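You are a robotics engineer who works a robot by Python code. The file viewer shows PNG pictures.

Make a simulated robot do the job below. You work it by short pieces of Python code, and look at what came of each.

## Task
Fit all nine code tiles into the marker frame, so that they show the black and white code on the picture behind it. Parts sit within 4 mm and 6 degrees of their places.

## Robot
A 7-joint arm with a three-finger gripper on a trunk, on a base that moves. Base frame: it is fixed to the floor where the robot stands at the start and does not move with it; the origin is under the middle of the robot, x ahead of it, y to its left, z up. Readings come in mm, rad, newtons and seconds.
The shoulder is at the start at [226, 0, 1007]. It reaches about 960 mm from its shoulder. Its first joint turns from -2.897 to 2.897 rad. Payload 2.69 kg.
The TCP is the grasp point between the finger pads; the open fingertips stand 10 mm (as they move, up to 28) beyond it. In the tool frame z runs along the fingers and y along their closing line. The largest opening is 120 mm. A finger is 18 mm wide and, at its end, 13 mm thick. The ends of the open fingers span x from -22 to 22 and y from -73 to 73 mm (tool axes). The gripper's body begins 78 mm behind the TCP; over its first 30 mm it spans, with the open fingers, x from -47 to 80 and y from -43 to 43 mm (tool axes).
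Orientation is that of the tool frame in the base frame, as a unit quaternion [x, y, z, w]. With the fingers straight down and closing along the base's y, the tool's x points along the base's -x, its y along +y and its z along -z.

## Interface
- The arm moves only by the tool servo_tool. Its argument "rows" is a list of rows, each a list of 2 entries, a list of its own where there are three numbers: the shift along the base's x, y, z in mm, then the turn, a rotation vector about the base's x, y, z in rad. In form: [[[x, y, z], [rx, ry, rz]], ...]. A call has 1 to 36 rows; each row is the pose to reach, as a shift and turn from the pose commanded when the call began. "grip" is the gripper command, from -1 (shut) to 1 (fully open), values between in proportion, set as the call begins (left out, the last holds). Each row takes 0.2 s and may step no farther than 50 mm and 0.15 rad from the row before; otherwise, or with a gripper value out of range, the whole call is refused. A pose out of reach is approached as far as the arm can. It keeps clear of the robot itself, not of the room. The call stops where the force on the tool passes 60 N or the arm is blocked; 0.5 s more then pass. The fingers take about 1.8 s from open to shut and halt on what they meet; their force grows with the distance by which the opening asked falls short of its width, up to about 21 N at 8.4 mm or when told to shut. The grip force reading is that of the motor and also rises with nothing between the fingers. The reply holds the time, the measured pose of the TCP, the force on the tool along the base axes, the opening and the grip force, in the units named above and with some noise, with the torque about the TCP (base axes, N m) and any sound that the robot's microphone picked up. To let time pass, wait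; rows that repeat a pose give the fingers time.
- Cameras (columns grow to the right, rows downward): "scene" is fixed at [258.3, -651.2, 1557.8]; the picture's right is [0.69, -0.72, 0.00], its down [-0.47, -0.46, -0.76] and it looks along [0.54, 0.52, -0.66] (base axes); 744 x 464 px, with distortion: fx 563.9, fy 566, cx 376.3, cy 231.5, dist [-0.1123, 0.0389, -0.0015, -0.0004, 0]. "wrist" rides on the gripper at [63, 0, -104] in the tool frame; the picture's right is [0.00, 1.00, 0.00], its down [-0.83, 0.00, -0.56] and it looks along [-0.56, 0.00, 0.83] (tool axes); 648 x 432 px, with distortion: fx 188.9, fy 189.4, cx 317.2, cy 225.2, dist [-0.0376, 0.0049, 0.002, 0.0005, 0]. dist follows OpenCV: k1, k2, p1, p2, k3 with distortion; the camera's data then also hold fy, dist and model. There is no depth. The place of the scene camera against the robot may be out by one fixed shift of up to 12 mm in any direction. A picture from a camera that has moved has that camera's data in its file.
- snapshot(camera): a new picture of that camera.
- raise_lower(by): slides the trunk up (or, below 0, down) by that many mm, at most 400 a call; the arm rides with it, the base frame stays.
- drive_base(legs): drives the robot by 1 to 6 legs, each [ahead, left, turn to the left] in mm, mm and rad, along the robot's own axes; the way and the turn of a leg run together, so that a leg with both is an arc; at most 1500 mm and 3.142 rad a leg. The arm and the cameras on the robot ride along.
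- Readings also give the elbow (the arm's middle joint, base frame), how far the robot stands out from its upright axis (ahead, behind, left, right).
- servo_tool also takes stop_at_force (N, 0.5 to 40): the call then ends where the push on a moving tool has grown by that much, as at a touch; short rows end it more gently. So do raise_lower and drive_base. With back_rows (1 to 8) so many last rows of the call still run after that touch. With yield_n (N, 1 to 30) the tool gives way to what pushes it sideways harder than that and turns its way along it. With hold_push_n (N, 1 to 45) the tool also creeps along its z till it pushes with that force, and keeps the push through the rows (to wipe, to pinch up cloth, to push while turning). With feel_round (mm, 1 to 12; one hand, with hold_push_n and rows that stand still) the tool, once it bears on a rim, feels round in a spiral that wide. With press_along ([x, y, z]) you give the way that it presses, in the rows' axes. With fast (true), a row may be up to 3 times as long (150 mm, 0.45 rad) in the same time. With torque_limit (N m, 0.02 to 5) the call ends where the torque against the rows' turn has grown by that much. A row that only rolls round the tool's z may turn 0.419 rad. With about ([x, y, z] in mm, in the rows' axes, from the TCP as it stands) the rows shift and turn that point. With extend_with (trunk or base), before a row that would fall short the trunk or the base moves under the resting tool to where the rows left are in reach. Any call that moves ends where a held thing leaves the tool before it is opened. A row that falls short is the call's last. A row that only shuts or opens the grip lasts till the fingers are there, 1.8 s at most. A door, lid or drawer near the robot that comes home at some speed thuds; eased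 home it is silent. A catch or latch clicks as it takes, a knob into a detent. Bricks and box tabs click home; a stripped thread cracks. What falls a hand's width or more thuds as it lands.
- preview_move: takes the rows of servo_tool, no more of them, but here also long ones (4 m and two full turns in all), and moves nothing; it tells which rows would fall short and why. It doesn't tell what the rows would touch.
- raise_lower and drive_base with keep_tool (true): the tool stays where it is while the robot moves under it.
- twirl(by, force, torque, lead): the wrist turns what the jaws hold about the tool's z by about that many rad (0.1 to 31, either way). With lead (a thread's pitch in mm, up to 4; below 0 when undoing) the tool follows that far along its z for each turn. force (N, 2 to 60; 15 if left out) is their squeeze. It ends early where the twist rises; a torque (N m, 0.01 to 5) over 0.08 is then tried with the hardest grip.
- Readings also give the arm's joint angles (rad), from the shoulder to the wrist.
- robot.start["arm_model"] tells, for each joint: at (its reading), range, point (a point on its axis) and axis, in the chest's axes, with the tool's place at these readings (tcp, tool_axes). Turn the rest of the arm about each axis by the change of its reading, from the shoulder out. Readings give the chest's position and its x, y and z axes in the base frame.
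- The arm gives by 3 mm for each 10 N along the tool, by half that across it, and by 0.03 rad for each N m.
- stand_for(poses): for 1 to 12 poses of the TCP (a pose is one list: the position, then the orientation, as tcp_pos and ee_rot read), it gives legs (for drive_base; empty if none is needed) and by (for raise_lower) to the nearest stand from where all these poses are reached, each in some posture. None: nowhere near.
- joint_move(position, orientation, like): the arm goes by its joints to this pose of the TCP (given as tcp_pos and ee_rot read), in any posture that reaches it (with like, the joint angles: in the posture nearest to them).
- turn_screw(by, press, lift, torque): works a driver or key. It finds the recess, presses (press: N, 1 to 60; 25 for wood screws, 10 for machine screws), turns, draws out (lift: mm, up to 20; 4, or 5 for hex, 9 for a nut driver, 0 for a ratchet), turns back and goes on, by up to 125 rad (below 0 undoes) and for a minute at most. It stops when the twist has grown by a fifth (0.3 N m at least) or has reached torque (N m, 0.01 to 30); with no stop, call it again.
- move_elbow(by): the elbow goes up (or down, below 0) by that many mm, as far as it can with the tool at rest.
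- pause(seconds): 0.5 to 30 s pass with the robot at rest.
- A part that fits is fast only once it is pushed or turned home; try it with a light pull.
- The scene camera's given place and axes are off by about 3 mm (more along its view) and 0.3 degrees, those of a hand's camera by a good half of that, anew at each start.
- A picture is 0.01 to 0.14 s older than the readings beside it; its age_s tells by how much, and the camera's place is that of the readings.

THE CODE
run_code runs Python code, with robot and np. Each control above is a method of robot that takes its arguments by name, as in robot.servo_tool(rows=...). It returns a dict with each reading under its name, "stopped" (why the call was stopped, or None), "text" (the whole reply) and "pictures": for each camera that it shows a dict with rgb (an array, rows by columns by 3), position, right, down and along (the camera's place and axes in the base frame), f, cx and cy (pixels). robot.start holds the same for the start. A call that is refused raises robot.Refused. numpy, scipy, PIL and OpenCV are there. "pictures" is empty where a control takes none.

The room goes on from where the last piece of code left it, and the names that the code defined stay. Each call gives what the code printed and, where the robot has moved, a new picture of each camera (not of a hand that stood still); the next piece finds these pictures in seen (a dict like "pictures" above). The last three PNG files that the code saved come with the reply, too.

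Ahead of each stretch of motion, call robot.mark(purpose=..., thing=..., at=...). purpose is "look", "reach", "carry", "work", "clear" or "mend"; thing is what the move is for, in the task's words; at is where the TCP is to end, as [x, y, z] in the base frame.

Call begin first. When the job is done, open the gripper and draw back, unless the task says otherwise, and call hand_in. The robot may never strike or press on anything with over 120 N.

Request:
begin()

```text
The code runs in /workdir/runs/start0.
t: 0.0
tcp_pos: [453.0, -204.7, 1067.5]
ee_rot: [0.0, 1.0, 0.0, -0.001]
contact_force: [-0.1, -0.1, 0.1]
ft_torque: [-0.02, 0.04, 0.0]
gripper_width: 120.0
grasp_force: 0.1
joint angles: [-0.469, 1.967, 0.892, 2.079, 0.859, 1.895, 1.269]
elbow: [526.4, 125.0, 1166.1]
trunk travel left (down, up): [-584.0, 29.0]
robot x, y, heading: [-0.9, 4.2, 0.0]
stands out: [602.0, 306.0, 306.0, 306.0]
chest position: [126.4, 0.1, 1007.9]
chest axes: [[1.0, 0.0, 0.0], [0.0, 1.0, 0.0], [0.0, 0.0, 1.0]]
at 0 s; pictures: scene, wrist
```

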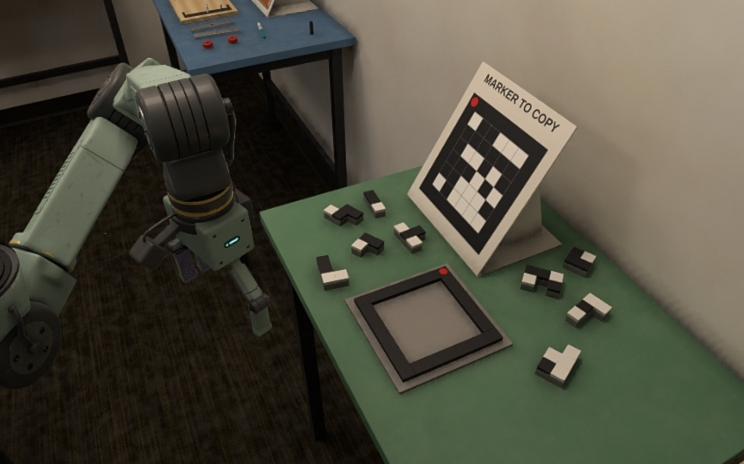

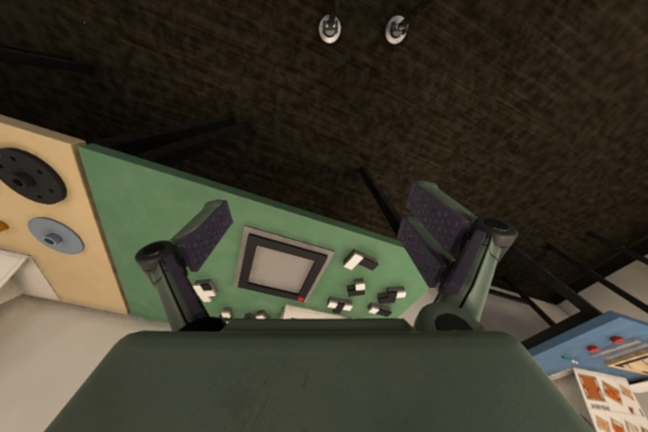

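```python
import cv2, json
from PIL import Image
print(robot.start.keys())
for k,v in robot.start.items():
    if k not in('pictures',): print(k, v)
for c,p in robot.start['pictures'].items():
    print(c,{k:v for k,v in p.items() if k!='rgb'})
s=robot.start['pictures']['scene']['rgb']
im=cv2.resize(s[40:420,290:630],None,fx=4,fy=4,interpolation=cv2.INTER_CUBIC)
Image.fromarray(im).save('a.png')
```

```text
dict_keys(['stopped', 'text', 't', 'tcp_pos', 'ee_rot', 'contact_force', 'ft_torque', 'gripper_width', 'grasp_force', 'joint angles', 'elbow', 'trunk travel left (down, up)', 'robot x, y, heading', 'stands out', 'chest position', 'chest axes', 'pictures', 'arm_model'])
stopped None
text t: 0.0
tcp_pos: [453.0, -204.7, 1067.5]
ee_rot: [0.0, 1.0, 0.0, -0.001]
contact_force: [-0.1, -0.1, 0.1]
ft_torque: [-0.02, 0.04, 0.0]
gripper_width: 120.0
grasp_force: 0.1
joint angles: [-0.469, 1.967, 0.892, 2.079, 0.859, 1.895, 1.269]
elbow: [526.4, 125.0, 1166.1]
trunk travel left (down, up): [-584.0, 29.0]
robot x, y, heading: [-0.9, 4.2, 0.0]
stands out: [602.0, 306.0, 306.0, 306.0]
chest position: [126.4, 0.1, 1007.9]
chest axes: [[1.0, 0.0, 0.0], [0.0, 1.0, 0.0], [0.0, 0.0, 1.0]]
t 0.0
tcp_pos [453.0, -204.7, 1067.5]
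ee_rot [0.0, 1.0, 0.0, -0.001]
contact_force [-0.1, -0.1, 0.1]
ft_torque [-0.02, 0.04, 0.0]
gripper_width 120.0
grasp_force 0.1
joint angles [-0.469, 1.967, 0.892, 2.079, 0.859, 1.895, 1.269]
elbow [526.4, 125.0, 1166.1]
trunk travel left (down, up) [-584.0, 29.0]
robot x, y, heading [-0.9, 4.2, 0.0]
stands out [602.0, 306.0, 306.0, 306.0]
chest position [126.4, 0.1, 1007.9]
chest axes [[1.0, 0.0, 0.0], [0.0, 1.0, 0.0], [0.0, 0.0, 1.0]]
arm_model {'at': [-0.46914, 1.96664, 0.89134, 2.07939, 0.85888, 1.89473, 1.26903], 'range': [[-2.86234, 2.86234], [-1.15192, 2.16421], [-2.56563, 2.56563], [0.03491, 2.56563], [-2.86234, 2.86234], [-2.00713, 2.00713], [-3.00197, 3.00197]], 'point': [[100.0, 0.0, 100.0], [100.0, 0.0, 0.0], [188.9, 45.0, 41.6], [401.1, 121.8, 159.3], [396.2, 16.6, 217.8], [327.1, -204.9, 295.8], [327.1, -204.9, 225.8]], 'axis': [[0.0, 0.0, -1.0], [0.4521, -0.892, 0.0], [0.823, 0.4171, 0.3856], [0.5517, -0.4249, -0.7177], [-0.2824, -0.9048, 0.3187], [0.9546, -0.2979, 0.0], [-0.0002, -0.0004, -1.0]], 'slides': [False, False, False, False, False, False, False], 'tcp': [327.1, -205.0, 60.4], 'tool_axes': [[-1.0, 0.0007, 0.0002], [0.0007, 1.0, -0.0004], [-0.0002, -0.0004, -1.0]]}
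scene {'position': array([ 258.3, -651.2, 1557.8]), 'right': array([ 0.6949, -0.7191,  0.    ]), 'down': array([-0.4714, -0.4556, -0.7551]), 'along': array([ 0.543 ,  0.5248, -0.6556]), 'f': 563.9, 'cx': 376.3, 'cy': 231.5, 'fy': 566.0, 'dist': array([-0.1123,  0.0389, -0.0015, -0.0004,  0.    ]), 'model': 'radial', 'age_s': 0.069}
wrist {'position': array([ 389.2, -205. , 1172.3]), 'right': array([-5.3e-03,  1.0e+00,  2.0e-04]), 'down': array([0.8322, 0.0043, 0.5545]), 'along': array([ 0.5545,  0.0031, -0.8322]), 'f': 188.9, 'cx': 317.2, 'cy': 225.2, 'fy': 189.4, 'dist': array([-0.0376,  0.0049,  0.002 ,  0.0005,  0.    ]), 'model': 'radial', 'age_s': 0.033}
at 0 s; pictures: a.png
```

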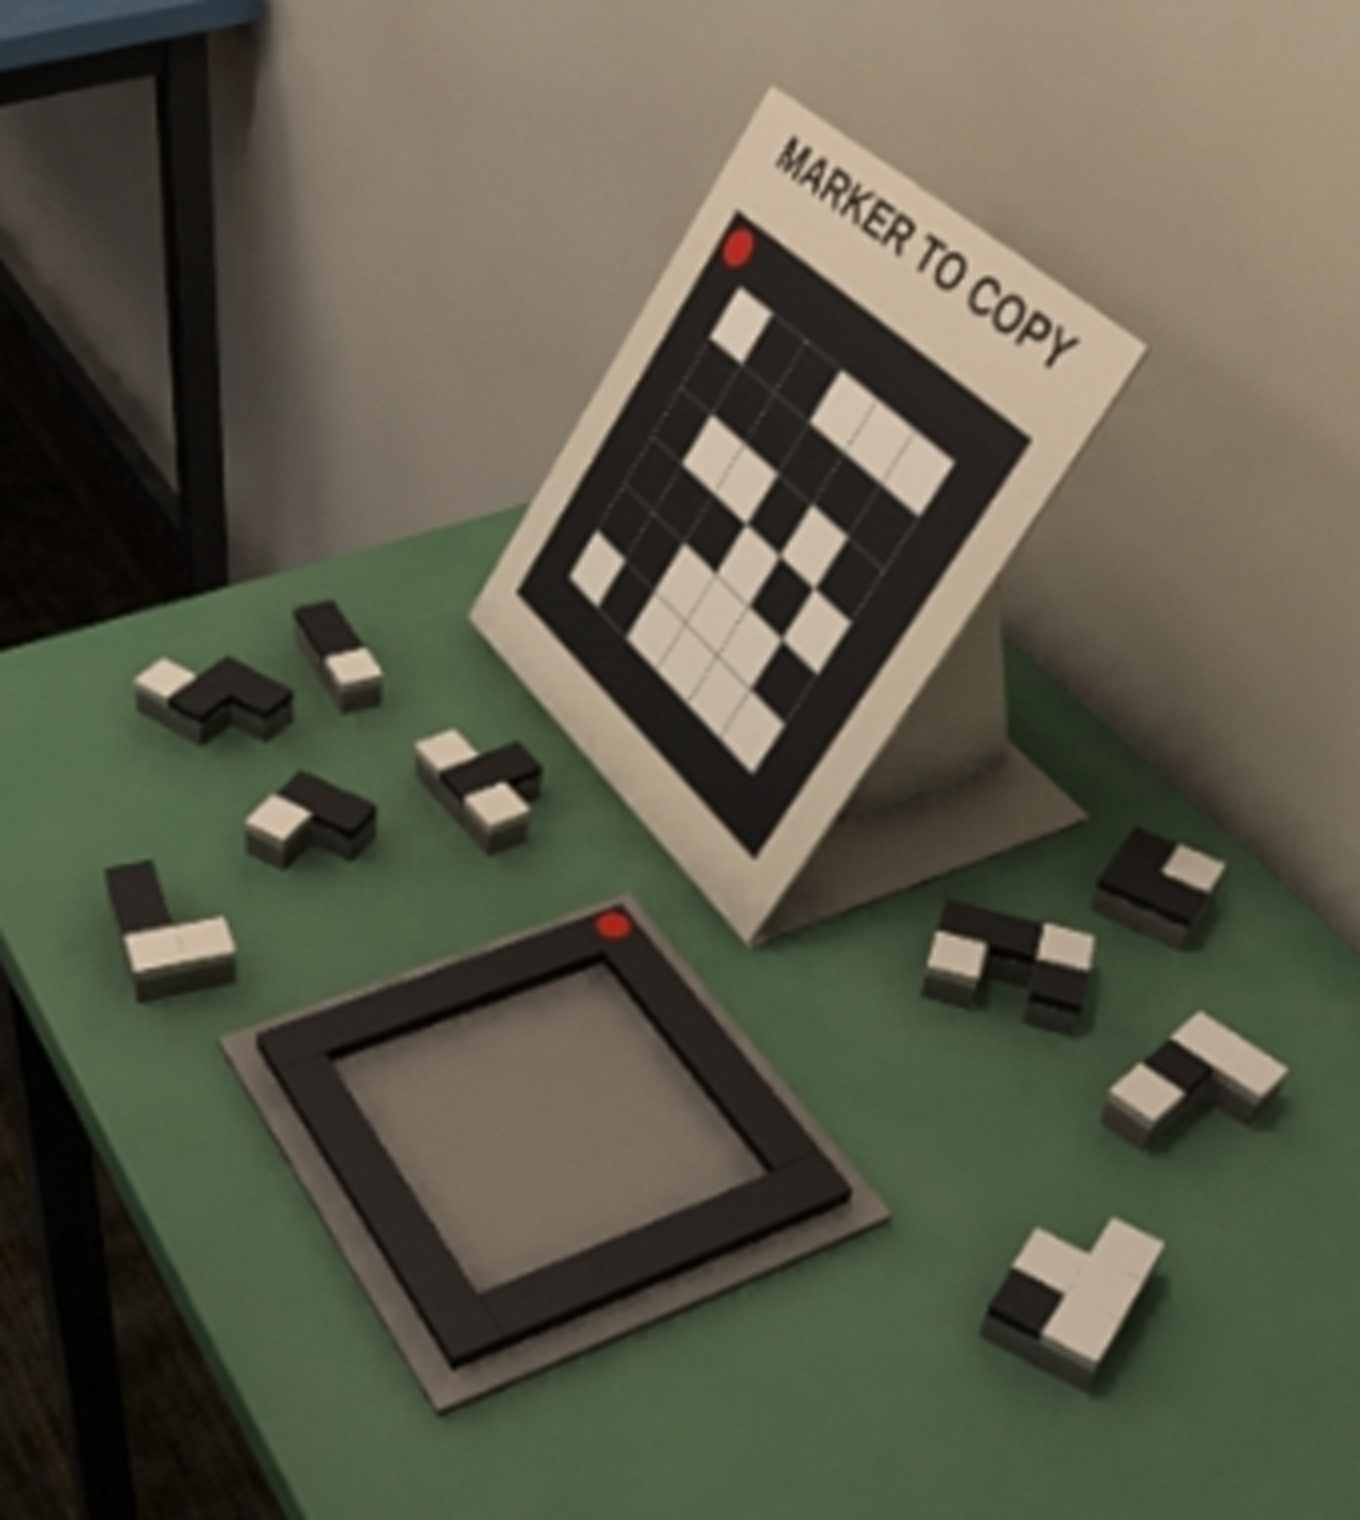

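```python
def snap(cam,n=8):
    ims=[];ps=[]
    for i in range(n):
        r=robot.snapshot(camera=cam); p=r['pictures'][cam]; ims.append(p['rgb'].astype(np.float32)); ps.append(p)
    q=dict(ps[-1]); q['rgb']=np.mean(ims,0)
    for k in('position','right','down','along'): q[k]=np.mean([p[k] for p in ps],0)
    return q
r=robot.snapshot(camera='scene'); print(r.keys(), r['text'])
S0=snap('scene',12); W0=snap('wrist',12)
def save(im,name): Image.fromarray(np.clip(im,0,255).astype(np.uint8)).save(name)
def crop(p,x0,y0,x1,y1,k,name,g=1.0):
    im=cv2.resize(p['rgb'][y0:y1,x0:x1].astype(np.float32),None,fx=k,fy=k,interpolation=cv2.INTER_CUBIC)
    save(255*(np.clip(im,0,255)/255)**g,name)
src=np.float32([[737,210],[1032,438],[755,858],[517,594]]); src=(src+0.5)/4-0.5+[290,40]
H=cv2.getPerspectiveTransform(src.astype(np.float32),np.float32([[0,0],[800,0],[800,800],[0,800]]))
save(cv2.warpPerspective(S0['rgb'],H,(800,800),flags=cv2.INTER_CUBIC),'a.png')
crop(S0,305,180,440,300,9,'b.png',0.7)
crop(W0,180,200,440,330,5,'c.png',0.8)
```

```text
dict_keys(['stopped', 'text', 'taken', 'pictures']) taken
at 0 s; pictures: a.png, b.png, c.png
```

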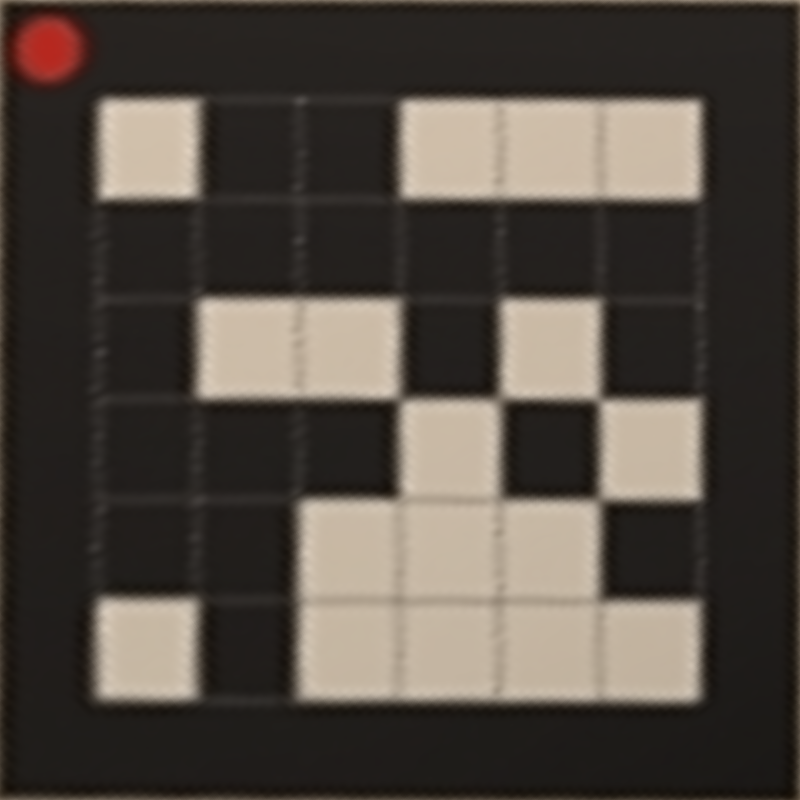

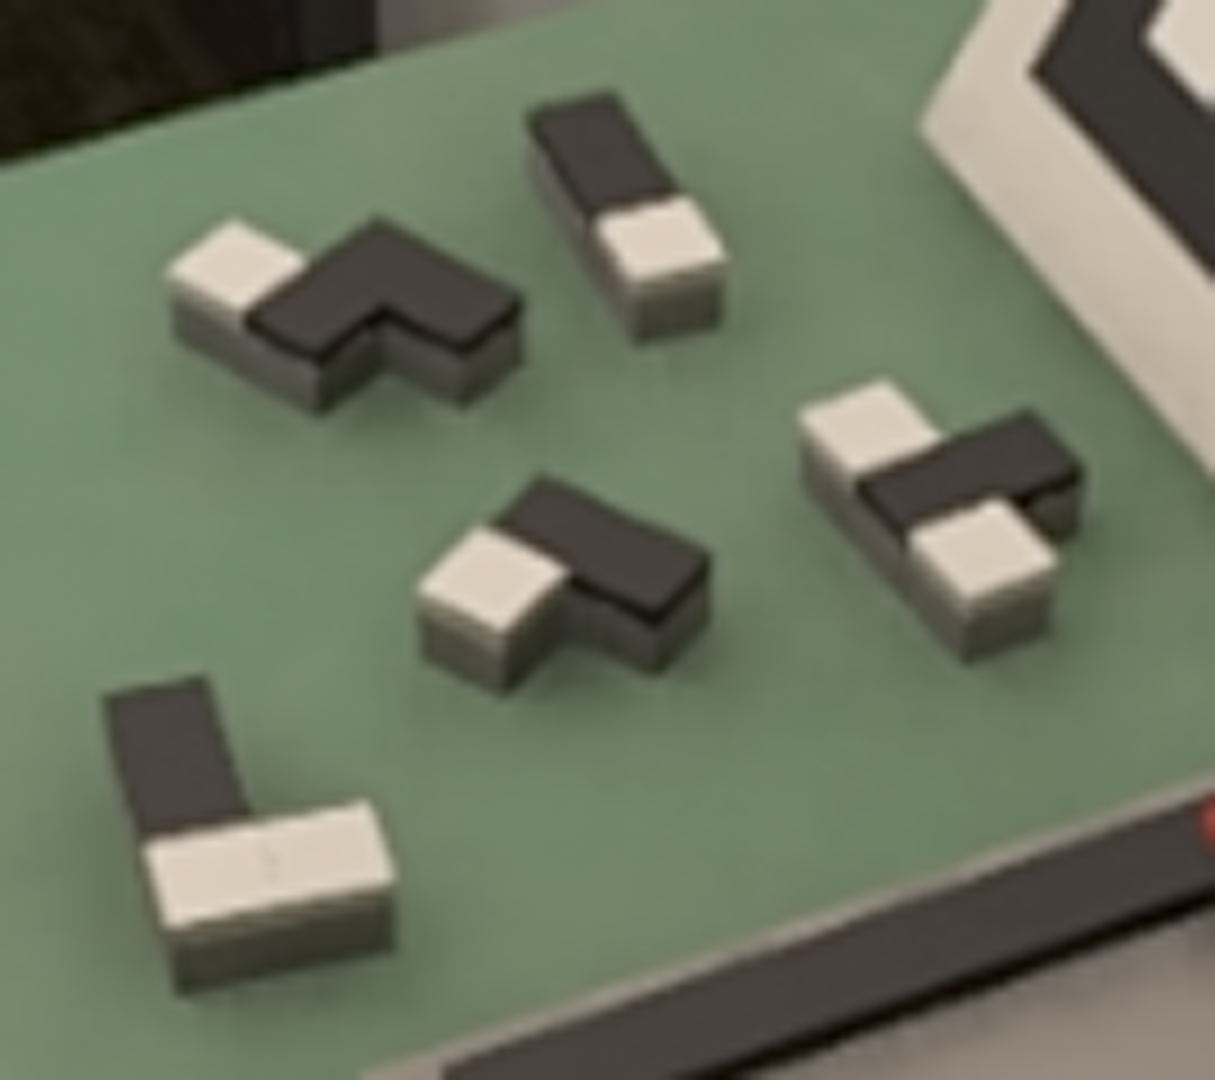

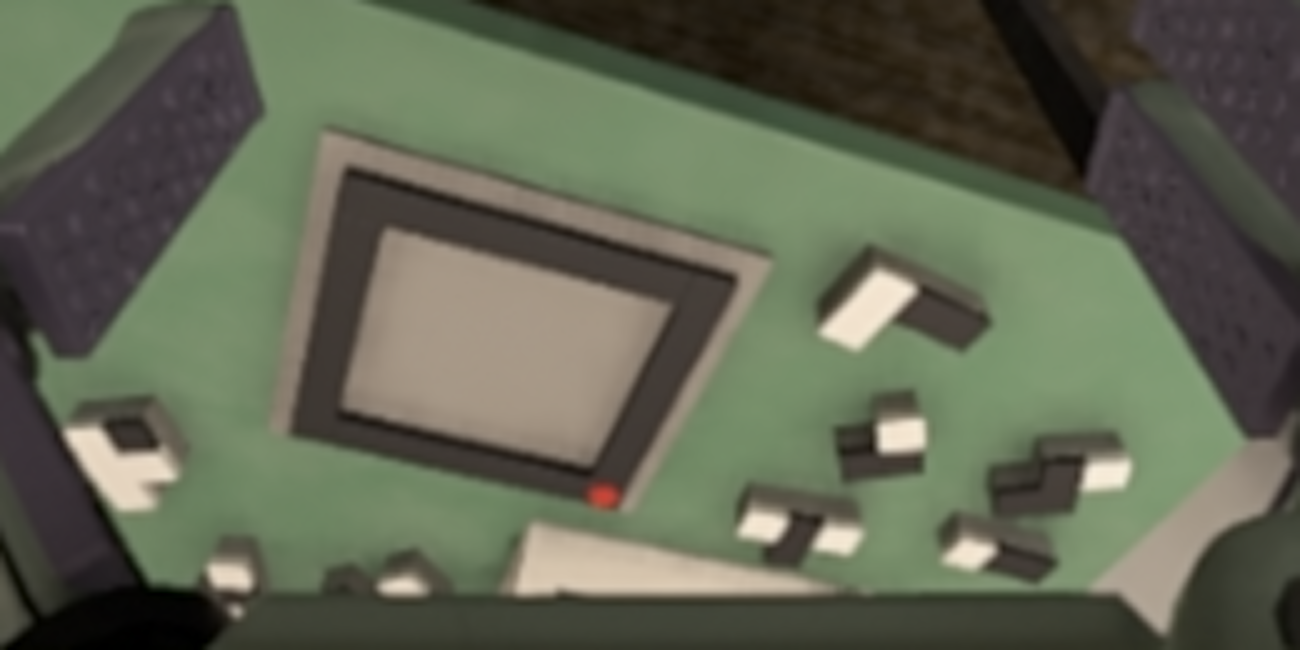

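```python
def Kof(p): return np.array([[p['f'],0,p['cx']],[0,p['fy'],p['cy']],[0,0,1.]])
def Rof(p):
    R=np.array([p['right'],p['down'],p['along']],float); U,_,V=np.linalg.svd(R); return U@V
def rays(p,uv):
    uv=np.array(uv,float).reshape(-1,1,2)
    n=cv2.undistortPointsIter(uv,Kof(p),np.array(p['dist'],float),None,None,(cv2.TERM_CRITERIA_COUNT|cv2.TERM_CRITERIA_EPS,50,1e-9)).reshape(-1,2)
    d=np.c_[n,np.ones(len(n))]@Rof(p); return d/np.linalg.norm(d,axis=1)[:,None]
def onz(p,uv,z):
    d=rays(p,uv); o=np.array(p['position']); return o+d*((z-o[2])/d[:,2])[:,None]
def proj(p,X):
    X=np.array(X,float).reshape(-1,3); c=(X-p['position'])@Rof(p).T
    x=c[:,0]/c[:,2]; y=c[:,1]/c[:,2]; k1,k2,p1,p2,k3=p['dist']; r2=x*x+y*y
    f=1+k1*r2+k2*r2*r2+k3*r2**3
    xd=x*f+2*p1*x*y+p2*(r2+2*x*x); yd=y*f+p1*(r2+2*y*y)+2*p2*x*y
    return np.c_[p['f']*xd+p['cx'],p['fy']*yd+p['cy']]
def tri(ps,uvs):
    A=np.zeros((3,3));b=np.zeros(3);L=[]
    for p,uv in zip(ps,uvs):
        d=rays(p,uv)[0];M=np.eye(3)-np.outer(d,d);A+=M;b+=M@p['position'];L.append((M,p['position']))
    X=np.linalg.solve(A,b); return X,[np.linalg.norm(M@(X-o)) for M,o in L]
fs=lambda x,y:(np.array([x,y])+.5)/4-.5+[290,40]
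fw=lambda x,y:(np.array([x,y])+.5)/5-.5+[180,200]
for n,a,b in [('red',fs(613,924),fw(603,496)),('plateNL',fs(220,1040),fw(773,259)),('plateNR',fs(441,1412),fw(326,130)),('plateFR',fs(890,1216),fw(272,430)),('Lw',fs(180,946),fw(868,307)),('Vw',fs(278,817),fw(901,434)),('Sw',fs(166,679),fw(1106,472))]:
    print(n,tri([S0,W0],[a,b]))
def top(p,z,x0,x1,y0,y1,k):
    # image: up=+x, left=+y
    xs=x1-(np.arange(int((x1-x0)*k))+.5)/k; ys=y1-(np.arange(int((y1-y0)*k))+.5)/k
    X,Y=np.meshgrid(xs,ys,indexing='ij')
    uv=proj(p,np.c_[X.ravel(),Y.ravel(),np.full(X.size,z)]).astype(np.float32)
    return cv2.remap(p['rgb'].astype(np.float32),uv[:,0].reshape(X.shape),uv[:,1].reshape(X.shape),cv2.INTER_CUBIC)
crop(S0,505,235,625,395,8,'b.png',0.7)
```

```text
red (array([ 843.49623262, -248.33991464,  856.15757465]), [np.float64(1.8474340316047215), np.float64(1.847434031604629)])
plateNL (array([ 685.16886183, -163.02742914,  841.04413637]), [np.float64(2.057191949154922), np.float64(2.057191949154814)])
plateNR (array([ 611.88672099, -355.63572949,  845.28567661]), [np.float64(2.6591088485302206), np.float64(2.6591088485301273)])
plateFR (array([ 801.28697341, -424.41333761,  846.74899026]), [np.float64(1.1393217322199203), np.float64(1.1393217322201326)])
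Lw (array([ 704.73451621, -118.07381313,  851.95756028]), [np.float64(1.876124295346766), np.float64(1.8761242953466786)])
Vw (array([791.78522016, -91.49948997, 854.83988407]), [np.float64(1.4989422188490376), np.float64(1.4989422188489123)])
Sw (array([830.51933346,  27.79753923, 848.85867157]), [np.float64(0.5170253344871354), np.float64(0.5170253344872376)])
at 0 s; pictures: b.png
```

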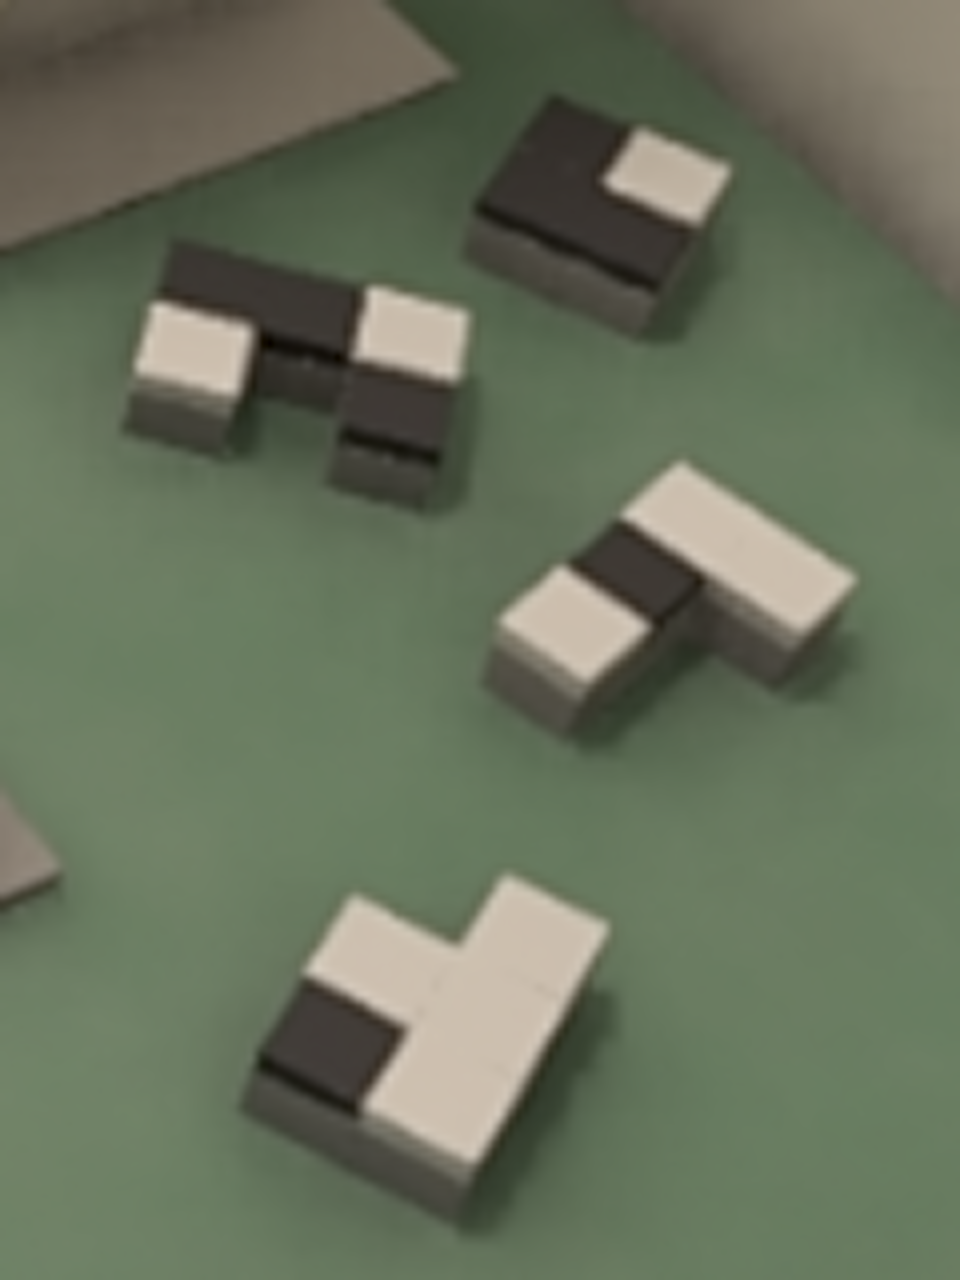

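```python
def grid(im,x0,x1,y0,y1,k,step=50):
    im=np.clip(im,0,255).astype(np.uint8).copy()
    for x in range(int(np.ceil(x0/step))*step,int(x1),step):
        v=int((x1-x)*k); cv2.line(im,(0,v),(12,v),(255,255,0),1); cv2.putText(im,str(x),(14,v+4),0,.45,(255,255,0),1)
    for y in range(int(np.ceil(y0/step))*step,int(y1),step):
        u=int((y1-y)*k); cv2.line(im,(u,0),(u,12),(255,255,0),1); cv2.putText(im,str(y),(u-14,26),0,.45,(255,255,0),1)
    return im
T=top(S0,858,560,1160,-640,120,2)
save(grid(255*(np.clip(T,0,255)/255)**.75,560,1160,-640,120,2),'a.png')
```

```text
at 0 s; pictures: a.png
```

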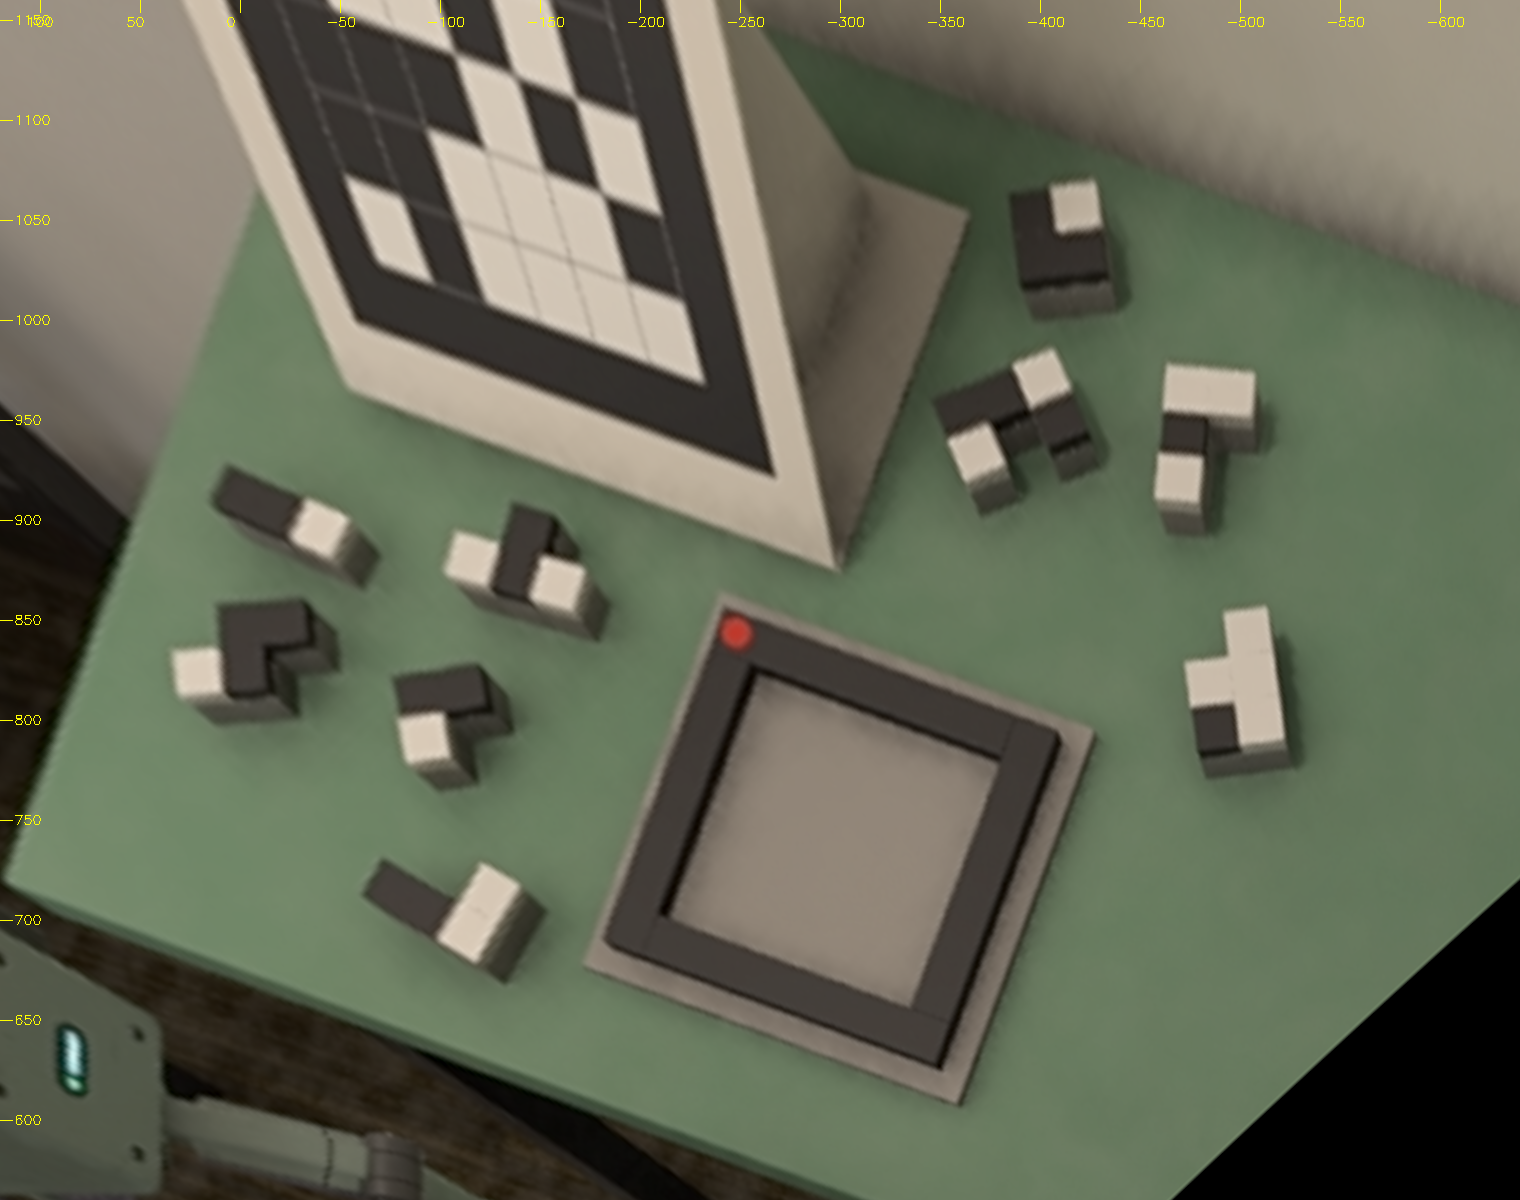

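```python
code=["WBBWWW","BBBBBB","BWWBWB","BBBWBW","BBWWWB","WBWWWW"]
tiles={'I':["BBW"],'S':[".BB","WB."],'V':["BB","W."],'T':[".B.","WBW"],'L':["..W","BBW"],'O':["BW","BB"],'U':["BBW","W.B"],'J':["WW","B.","W."],'P':[".W","WW","BW"]}
opts={}
for n,t in tiles.items():
    a=np.array([list(r) for r in t]); o=[]
    for k in range(4):
        b=np.rot90(a,k)
        for r in range(7-b.shape[0]):
            for c in range(7-b.shape[1]):
                cs=[(r+i,c+j) for i in range(b.shape[0]) for j in range(b.shape[1]) if b[i,j]!='.']
                if all(code[i][j]==b[i-r,j-c] for i,j in cs): o.append((k,r,c,frozenset(cs)))
    opts[n]=o
sols=[]
def rec(names,used,cur):
    if not names: sols.append(dict(cur));return
    for o in opts[names[0]]:
        if not(o[3]&used): cur[names[0]]=o; rec(names[1:],used|o[3],cur)
rec(list(tiles),frozenset(),{})
for s in sols:
    g=[['.']*6 for _ in range(6)]
    for n,o in s.items():
        for i,j in o[3]: g[i][j]=n
    print('\n'.join(' '.join(r) for r in g)); print({n:o[:3] for n,o in s.items()}); print()
crop(W0,100,140,560,360,3,'c.png',0.7)
crop(S0,110,170,300,350,6,'b.png',0.6)
```

```text
U U S S L L
U S S O O L
U U T O O L
I T T P P J
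I V T P P J
I V V P J J
{'I': (3, 3, 0), 'S': (2, 0, 1), 'V': (1, 4, 1), 'T': (1, 2, 1), 'L': (1, 0, 4), 'O': (3, 1, 3), 'U': (1, 0, 0), 'J': (2, 3, 4), 'P': (2, 3, 3)}
at 0 s; pictures: c.png, b.png
```

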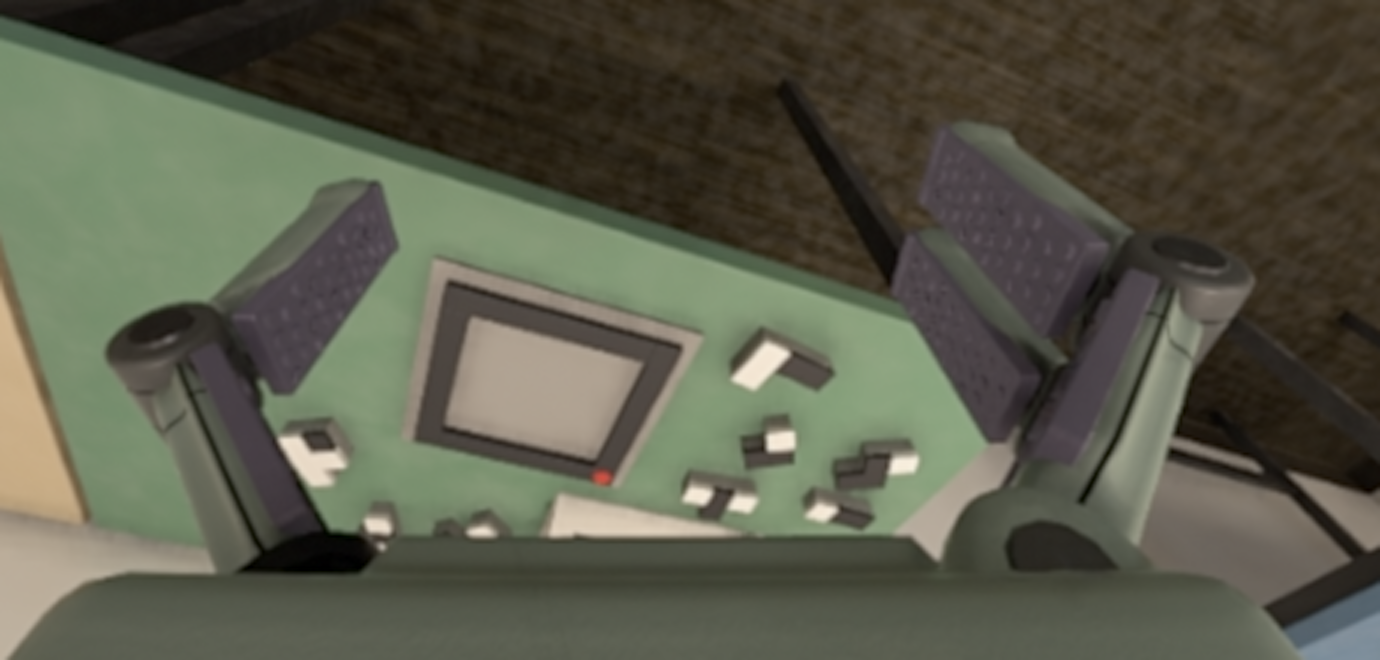

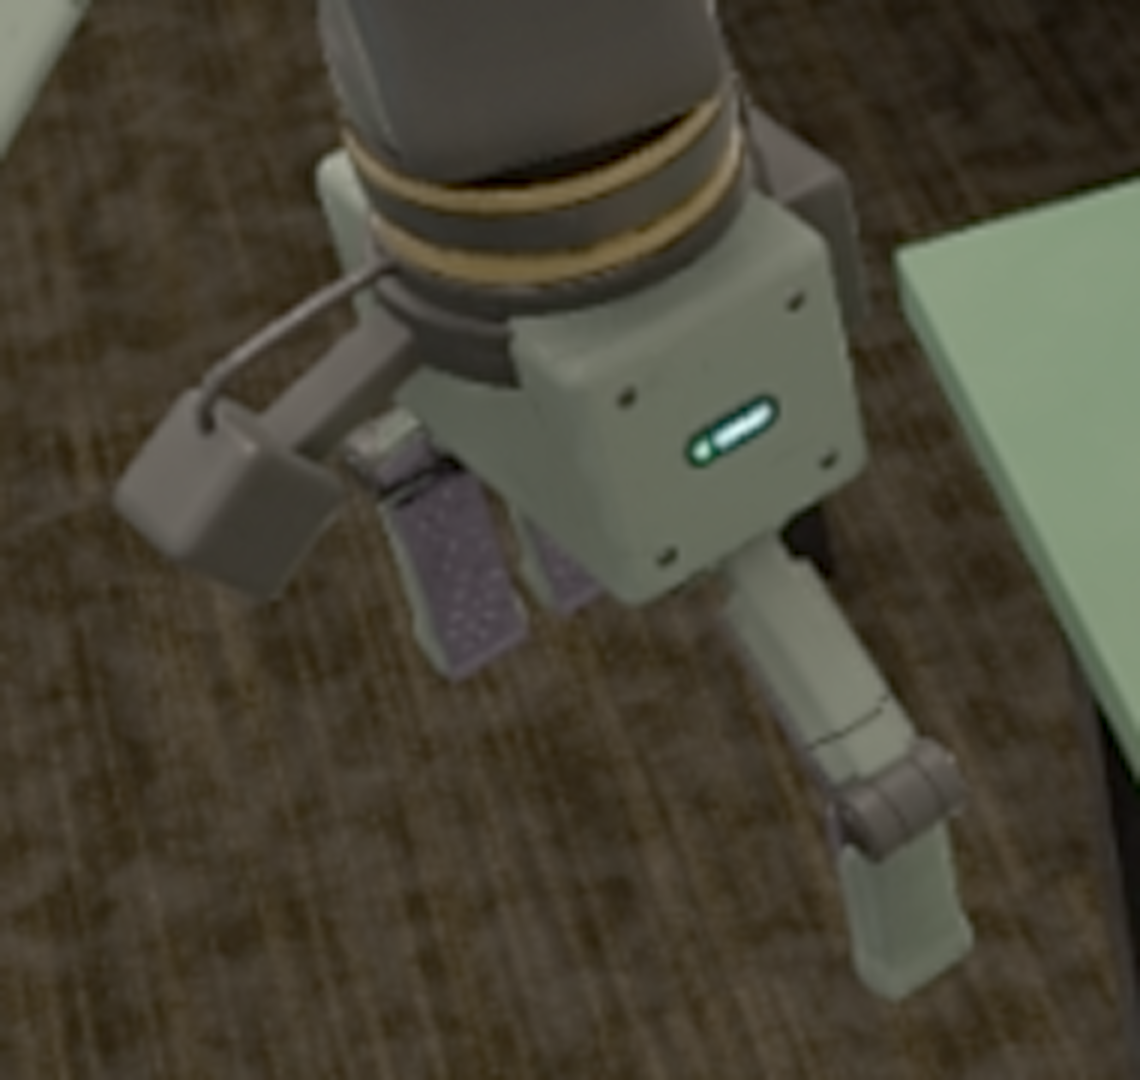

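```python
crop(W0,0,0,648,432,2,'a.png',0.5)
crop(W0,280,0,450,70,7,'b.png',0.5)
crop(S0,0,0,744,464,2,'c.png',0.5)
```

```text
at 0 s; pictures: a.png, b.png, c.png
```

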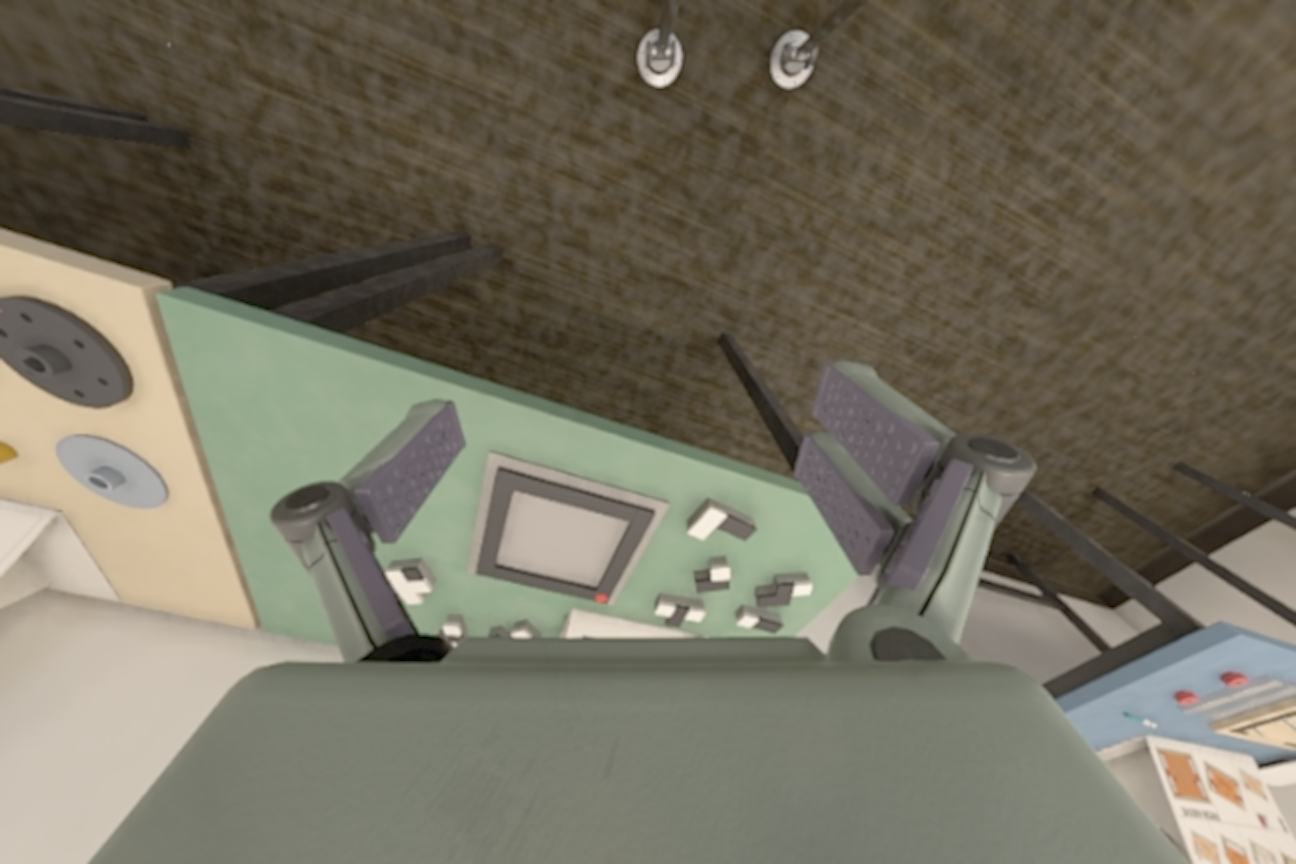

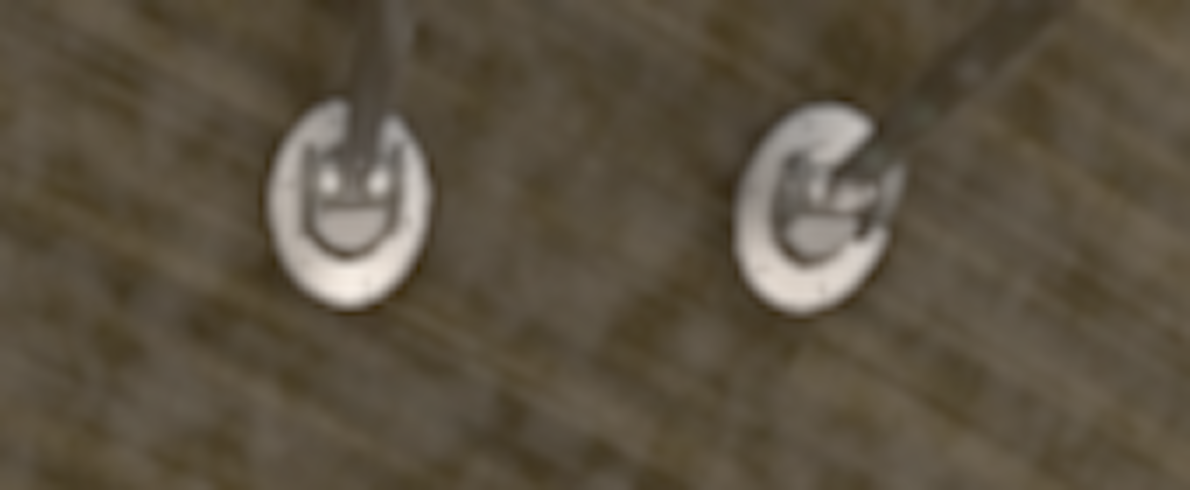

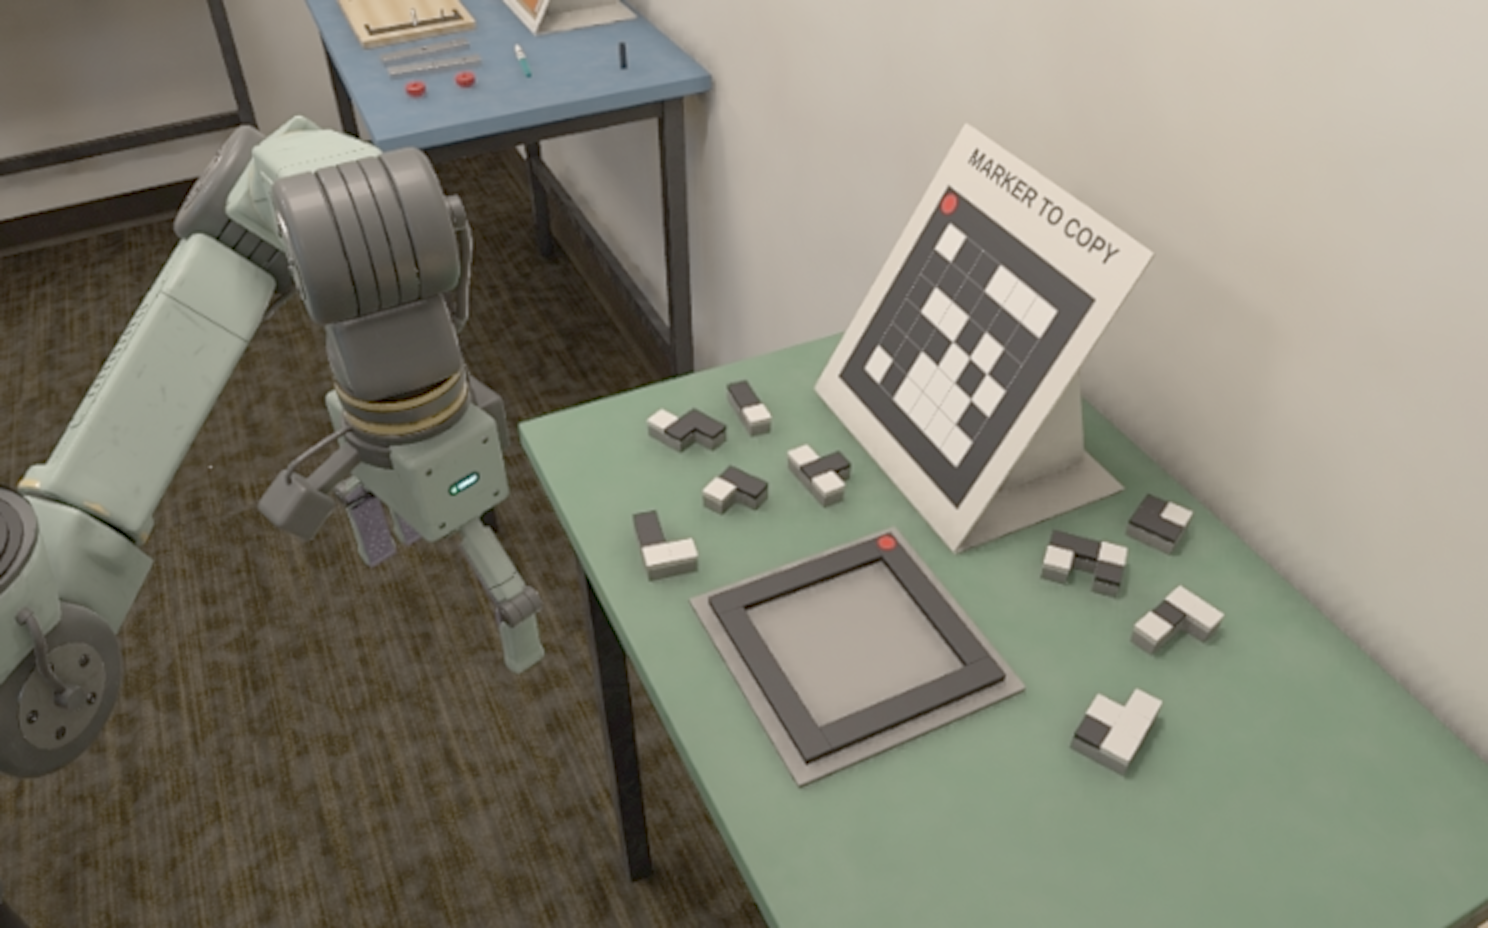

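```python
from scipy.spatial.transform import Rotation as Rot
from scipy.optimize import least_squares
th=np.radians(-19.6); nU=np.array([np.cos(th),np.sin(th),0]); nL=np.array([-np.sin(th),np.cos(th),0])
f2=lambda x,y:(np.array([x,y])+.5)/2-.5
def nl(X): X=np.array(X).reshape(-1,3); return np.round(np.c_[X@nU,X@nL,X[:,2]],1)
print('near edge',nl(onz(S0,[f2(520,426),f2(780,925)],838)))
print('far edge',nl(onz(S0,[f2(1085,395),f2(1300,600),f2(1480,760)],838)))
print('baseboard',nl(onz(S0,[f2(560,235),f2(665,372)],0)))
bl=onz(S0,[fs(468,618),fs(752,945)],840); print('stand bottom',nl(bl))
for uv,b in zip([fs(772,86),fs(1148,346)],bl):
    d=rays(S0,uv)[0];o=S0['position'];t=((b-o)@nL)/(d@nL);print('stand top',nl(o+t*d))
cen={'I':(903,-21),'S':(835,0),'V':(805,-97),'T':(878,-139),'L':(705,-103),'O':(1044,-409),'U':(952,-385),'J':(949,-477),'P':(815,-499),'F':(740,-297)}
for k,v in cen.items(): print(k,nl([*v,858]))
AM=robot.start['arm_model']
def fk(q):
    R=np.eye(3);t=np.zeros(3);pts=[]
    for i in range(7):
        a=np.array(AM['axis'][i]);a=a/np.linalg.norm(a);p=np.array(AM['point'][i]);pts.append(R@p+t)
        Ri=Rot.from_rotvec(a*(q[i]-AM['at'][i])).as_matrix()
        t=R@(p-Ri@p)+t;R=R@Ri
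    return R@np.array(AM['tcp'])+t,R@np.array(AM['tool_axes']).T,np.array(pts)
for q4 in(0.035,0.3,0.6,1,1.5,2,2.3,2.565):
    q=list(AM['at']);q[3]=q4;_,_,P=fk(q);print(q4,np.linalg.norm(P[5]-P[1]))
def Rt(psi): return Rot.from_euler('z',psi,degrees=True)*Rot.from_quat([0,1,0,0])
poses=[[*cen[k],870,*Rt(a).as_quat()] for k,a in [('O',98),('L',60),('F',70),('F',160),('F',250),('F',-20),('I',155),('S',3),('J',85),('P',7)]]
print(robot.stand_for(poses=[[float(x) for x in p] for p in poses]))
```

```text
near edge [[ 643.5  373.1  838. ]
 [ 637.1 -214.1  838. ]]
far edge [[1193.5  158.4  838. ]
 [1178.4 -160.2  838. ]
 [1180.5 -350.1  838. ]]
baseboard [[1207.  2179.6    0. ]
 [1219.1 1461.4    0. ]]
stand bottom [[939.3 292.5 840. ]
 [937.9  25.2 840. ]]
stand top [[1094.9  292.5 1105.5]]
stand top [[1090.9   25.2 1106.4]]
I [[857.7 283.1 858. ]]
S [[786.6 280.1 858. ]]
V [[790.9 178.7 858. ]]
T [[873.8 163.6 858. ]]
L [[698.7 139.5 858. ]]
O [[1120.7  -35.1  858. ]]
U [[1026.   -43.3  858. ]]
J [[1054. -131.  858.]]
P [[ 935.2 -196.7  858. ]]
F [[796.8 -31.6 858. ]]
0.035 721.1606880235654
0.3 722.4922605958249
0.6 708.72229270044
1 665.7087099441834
1.5 574.9233815209361
2 448.39210277669514
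2.3 358.509352065908
2.565 272.3460043181565
{'stopped': None, 'text': 'legs: [[300.0, -225.0, 0.0]]\nby: -100.0', 'legs': [[300.0, -225.0, 0.0]], 'by': -100.0, 'pictures': {}}
at 0 s; pictures: scene, wrist
```

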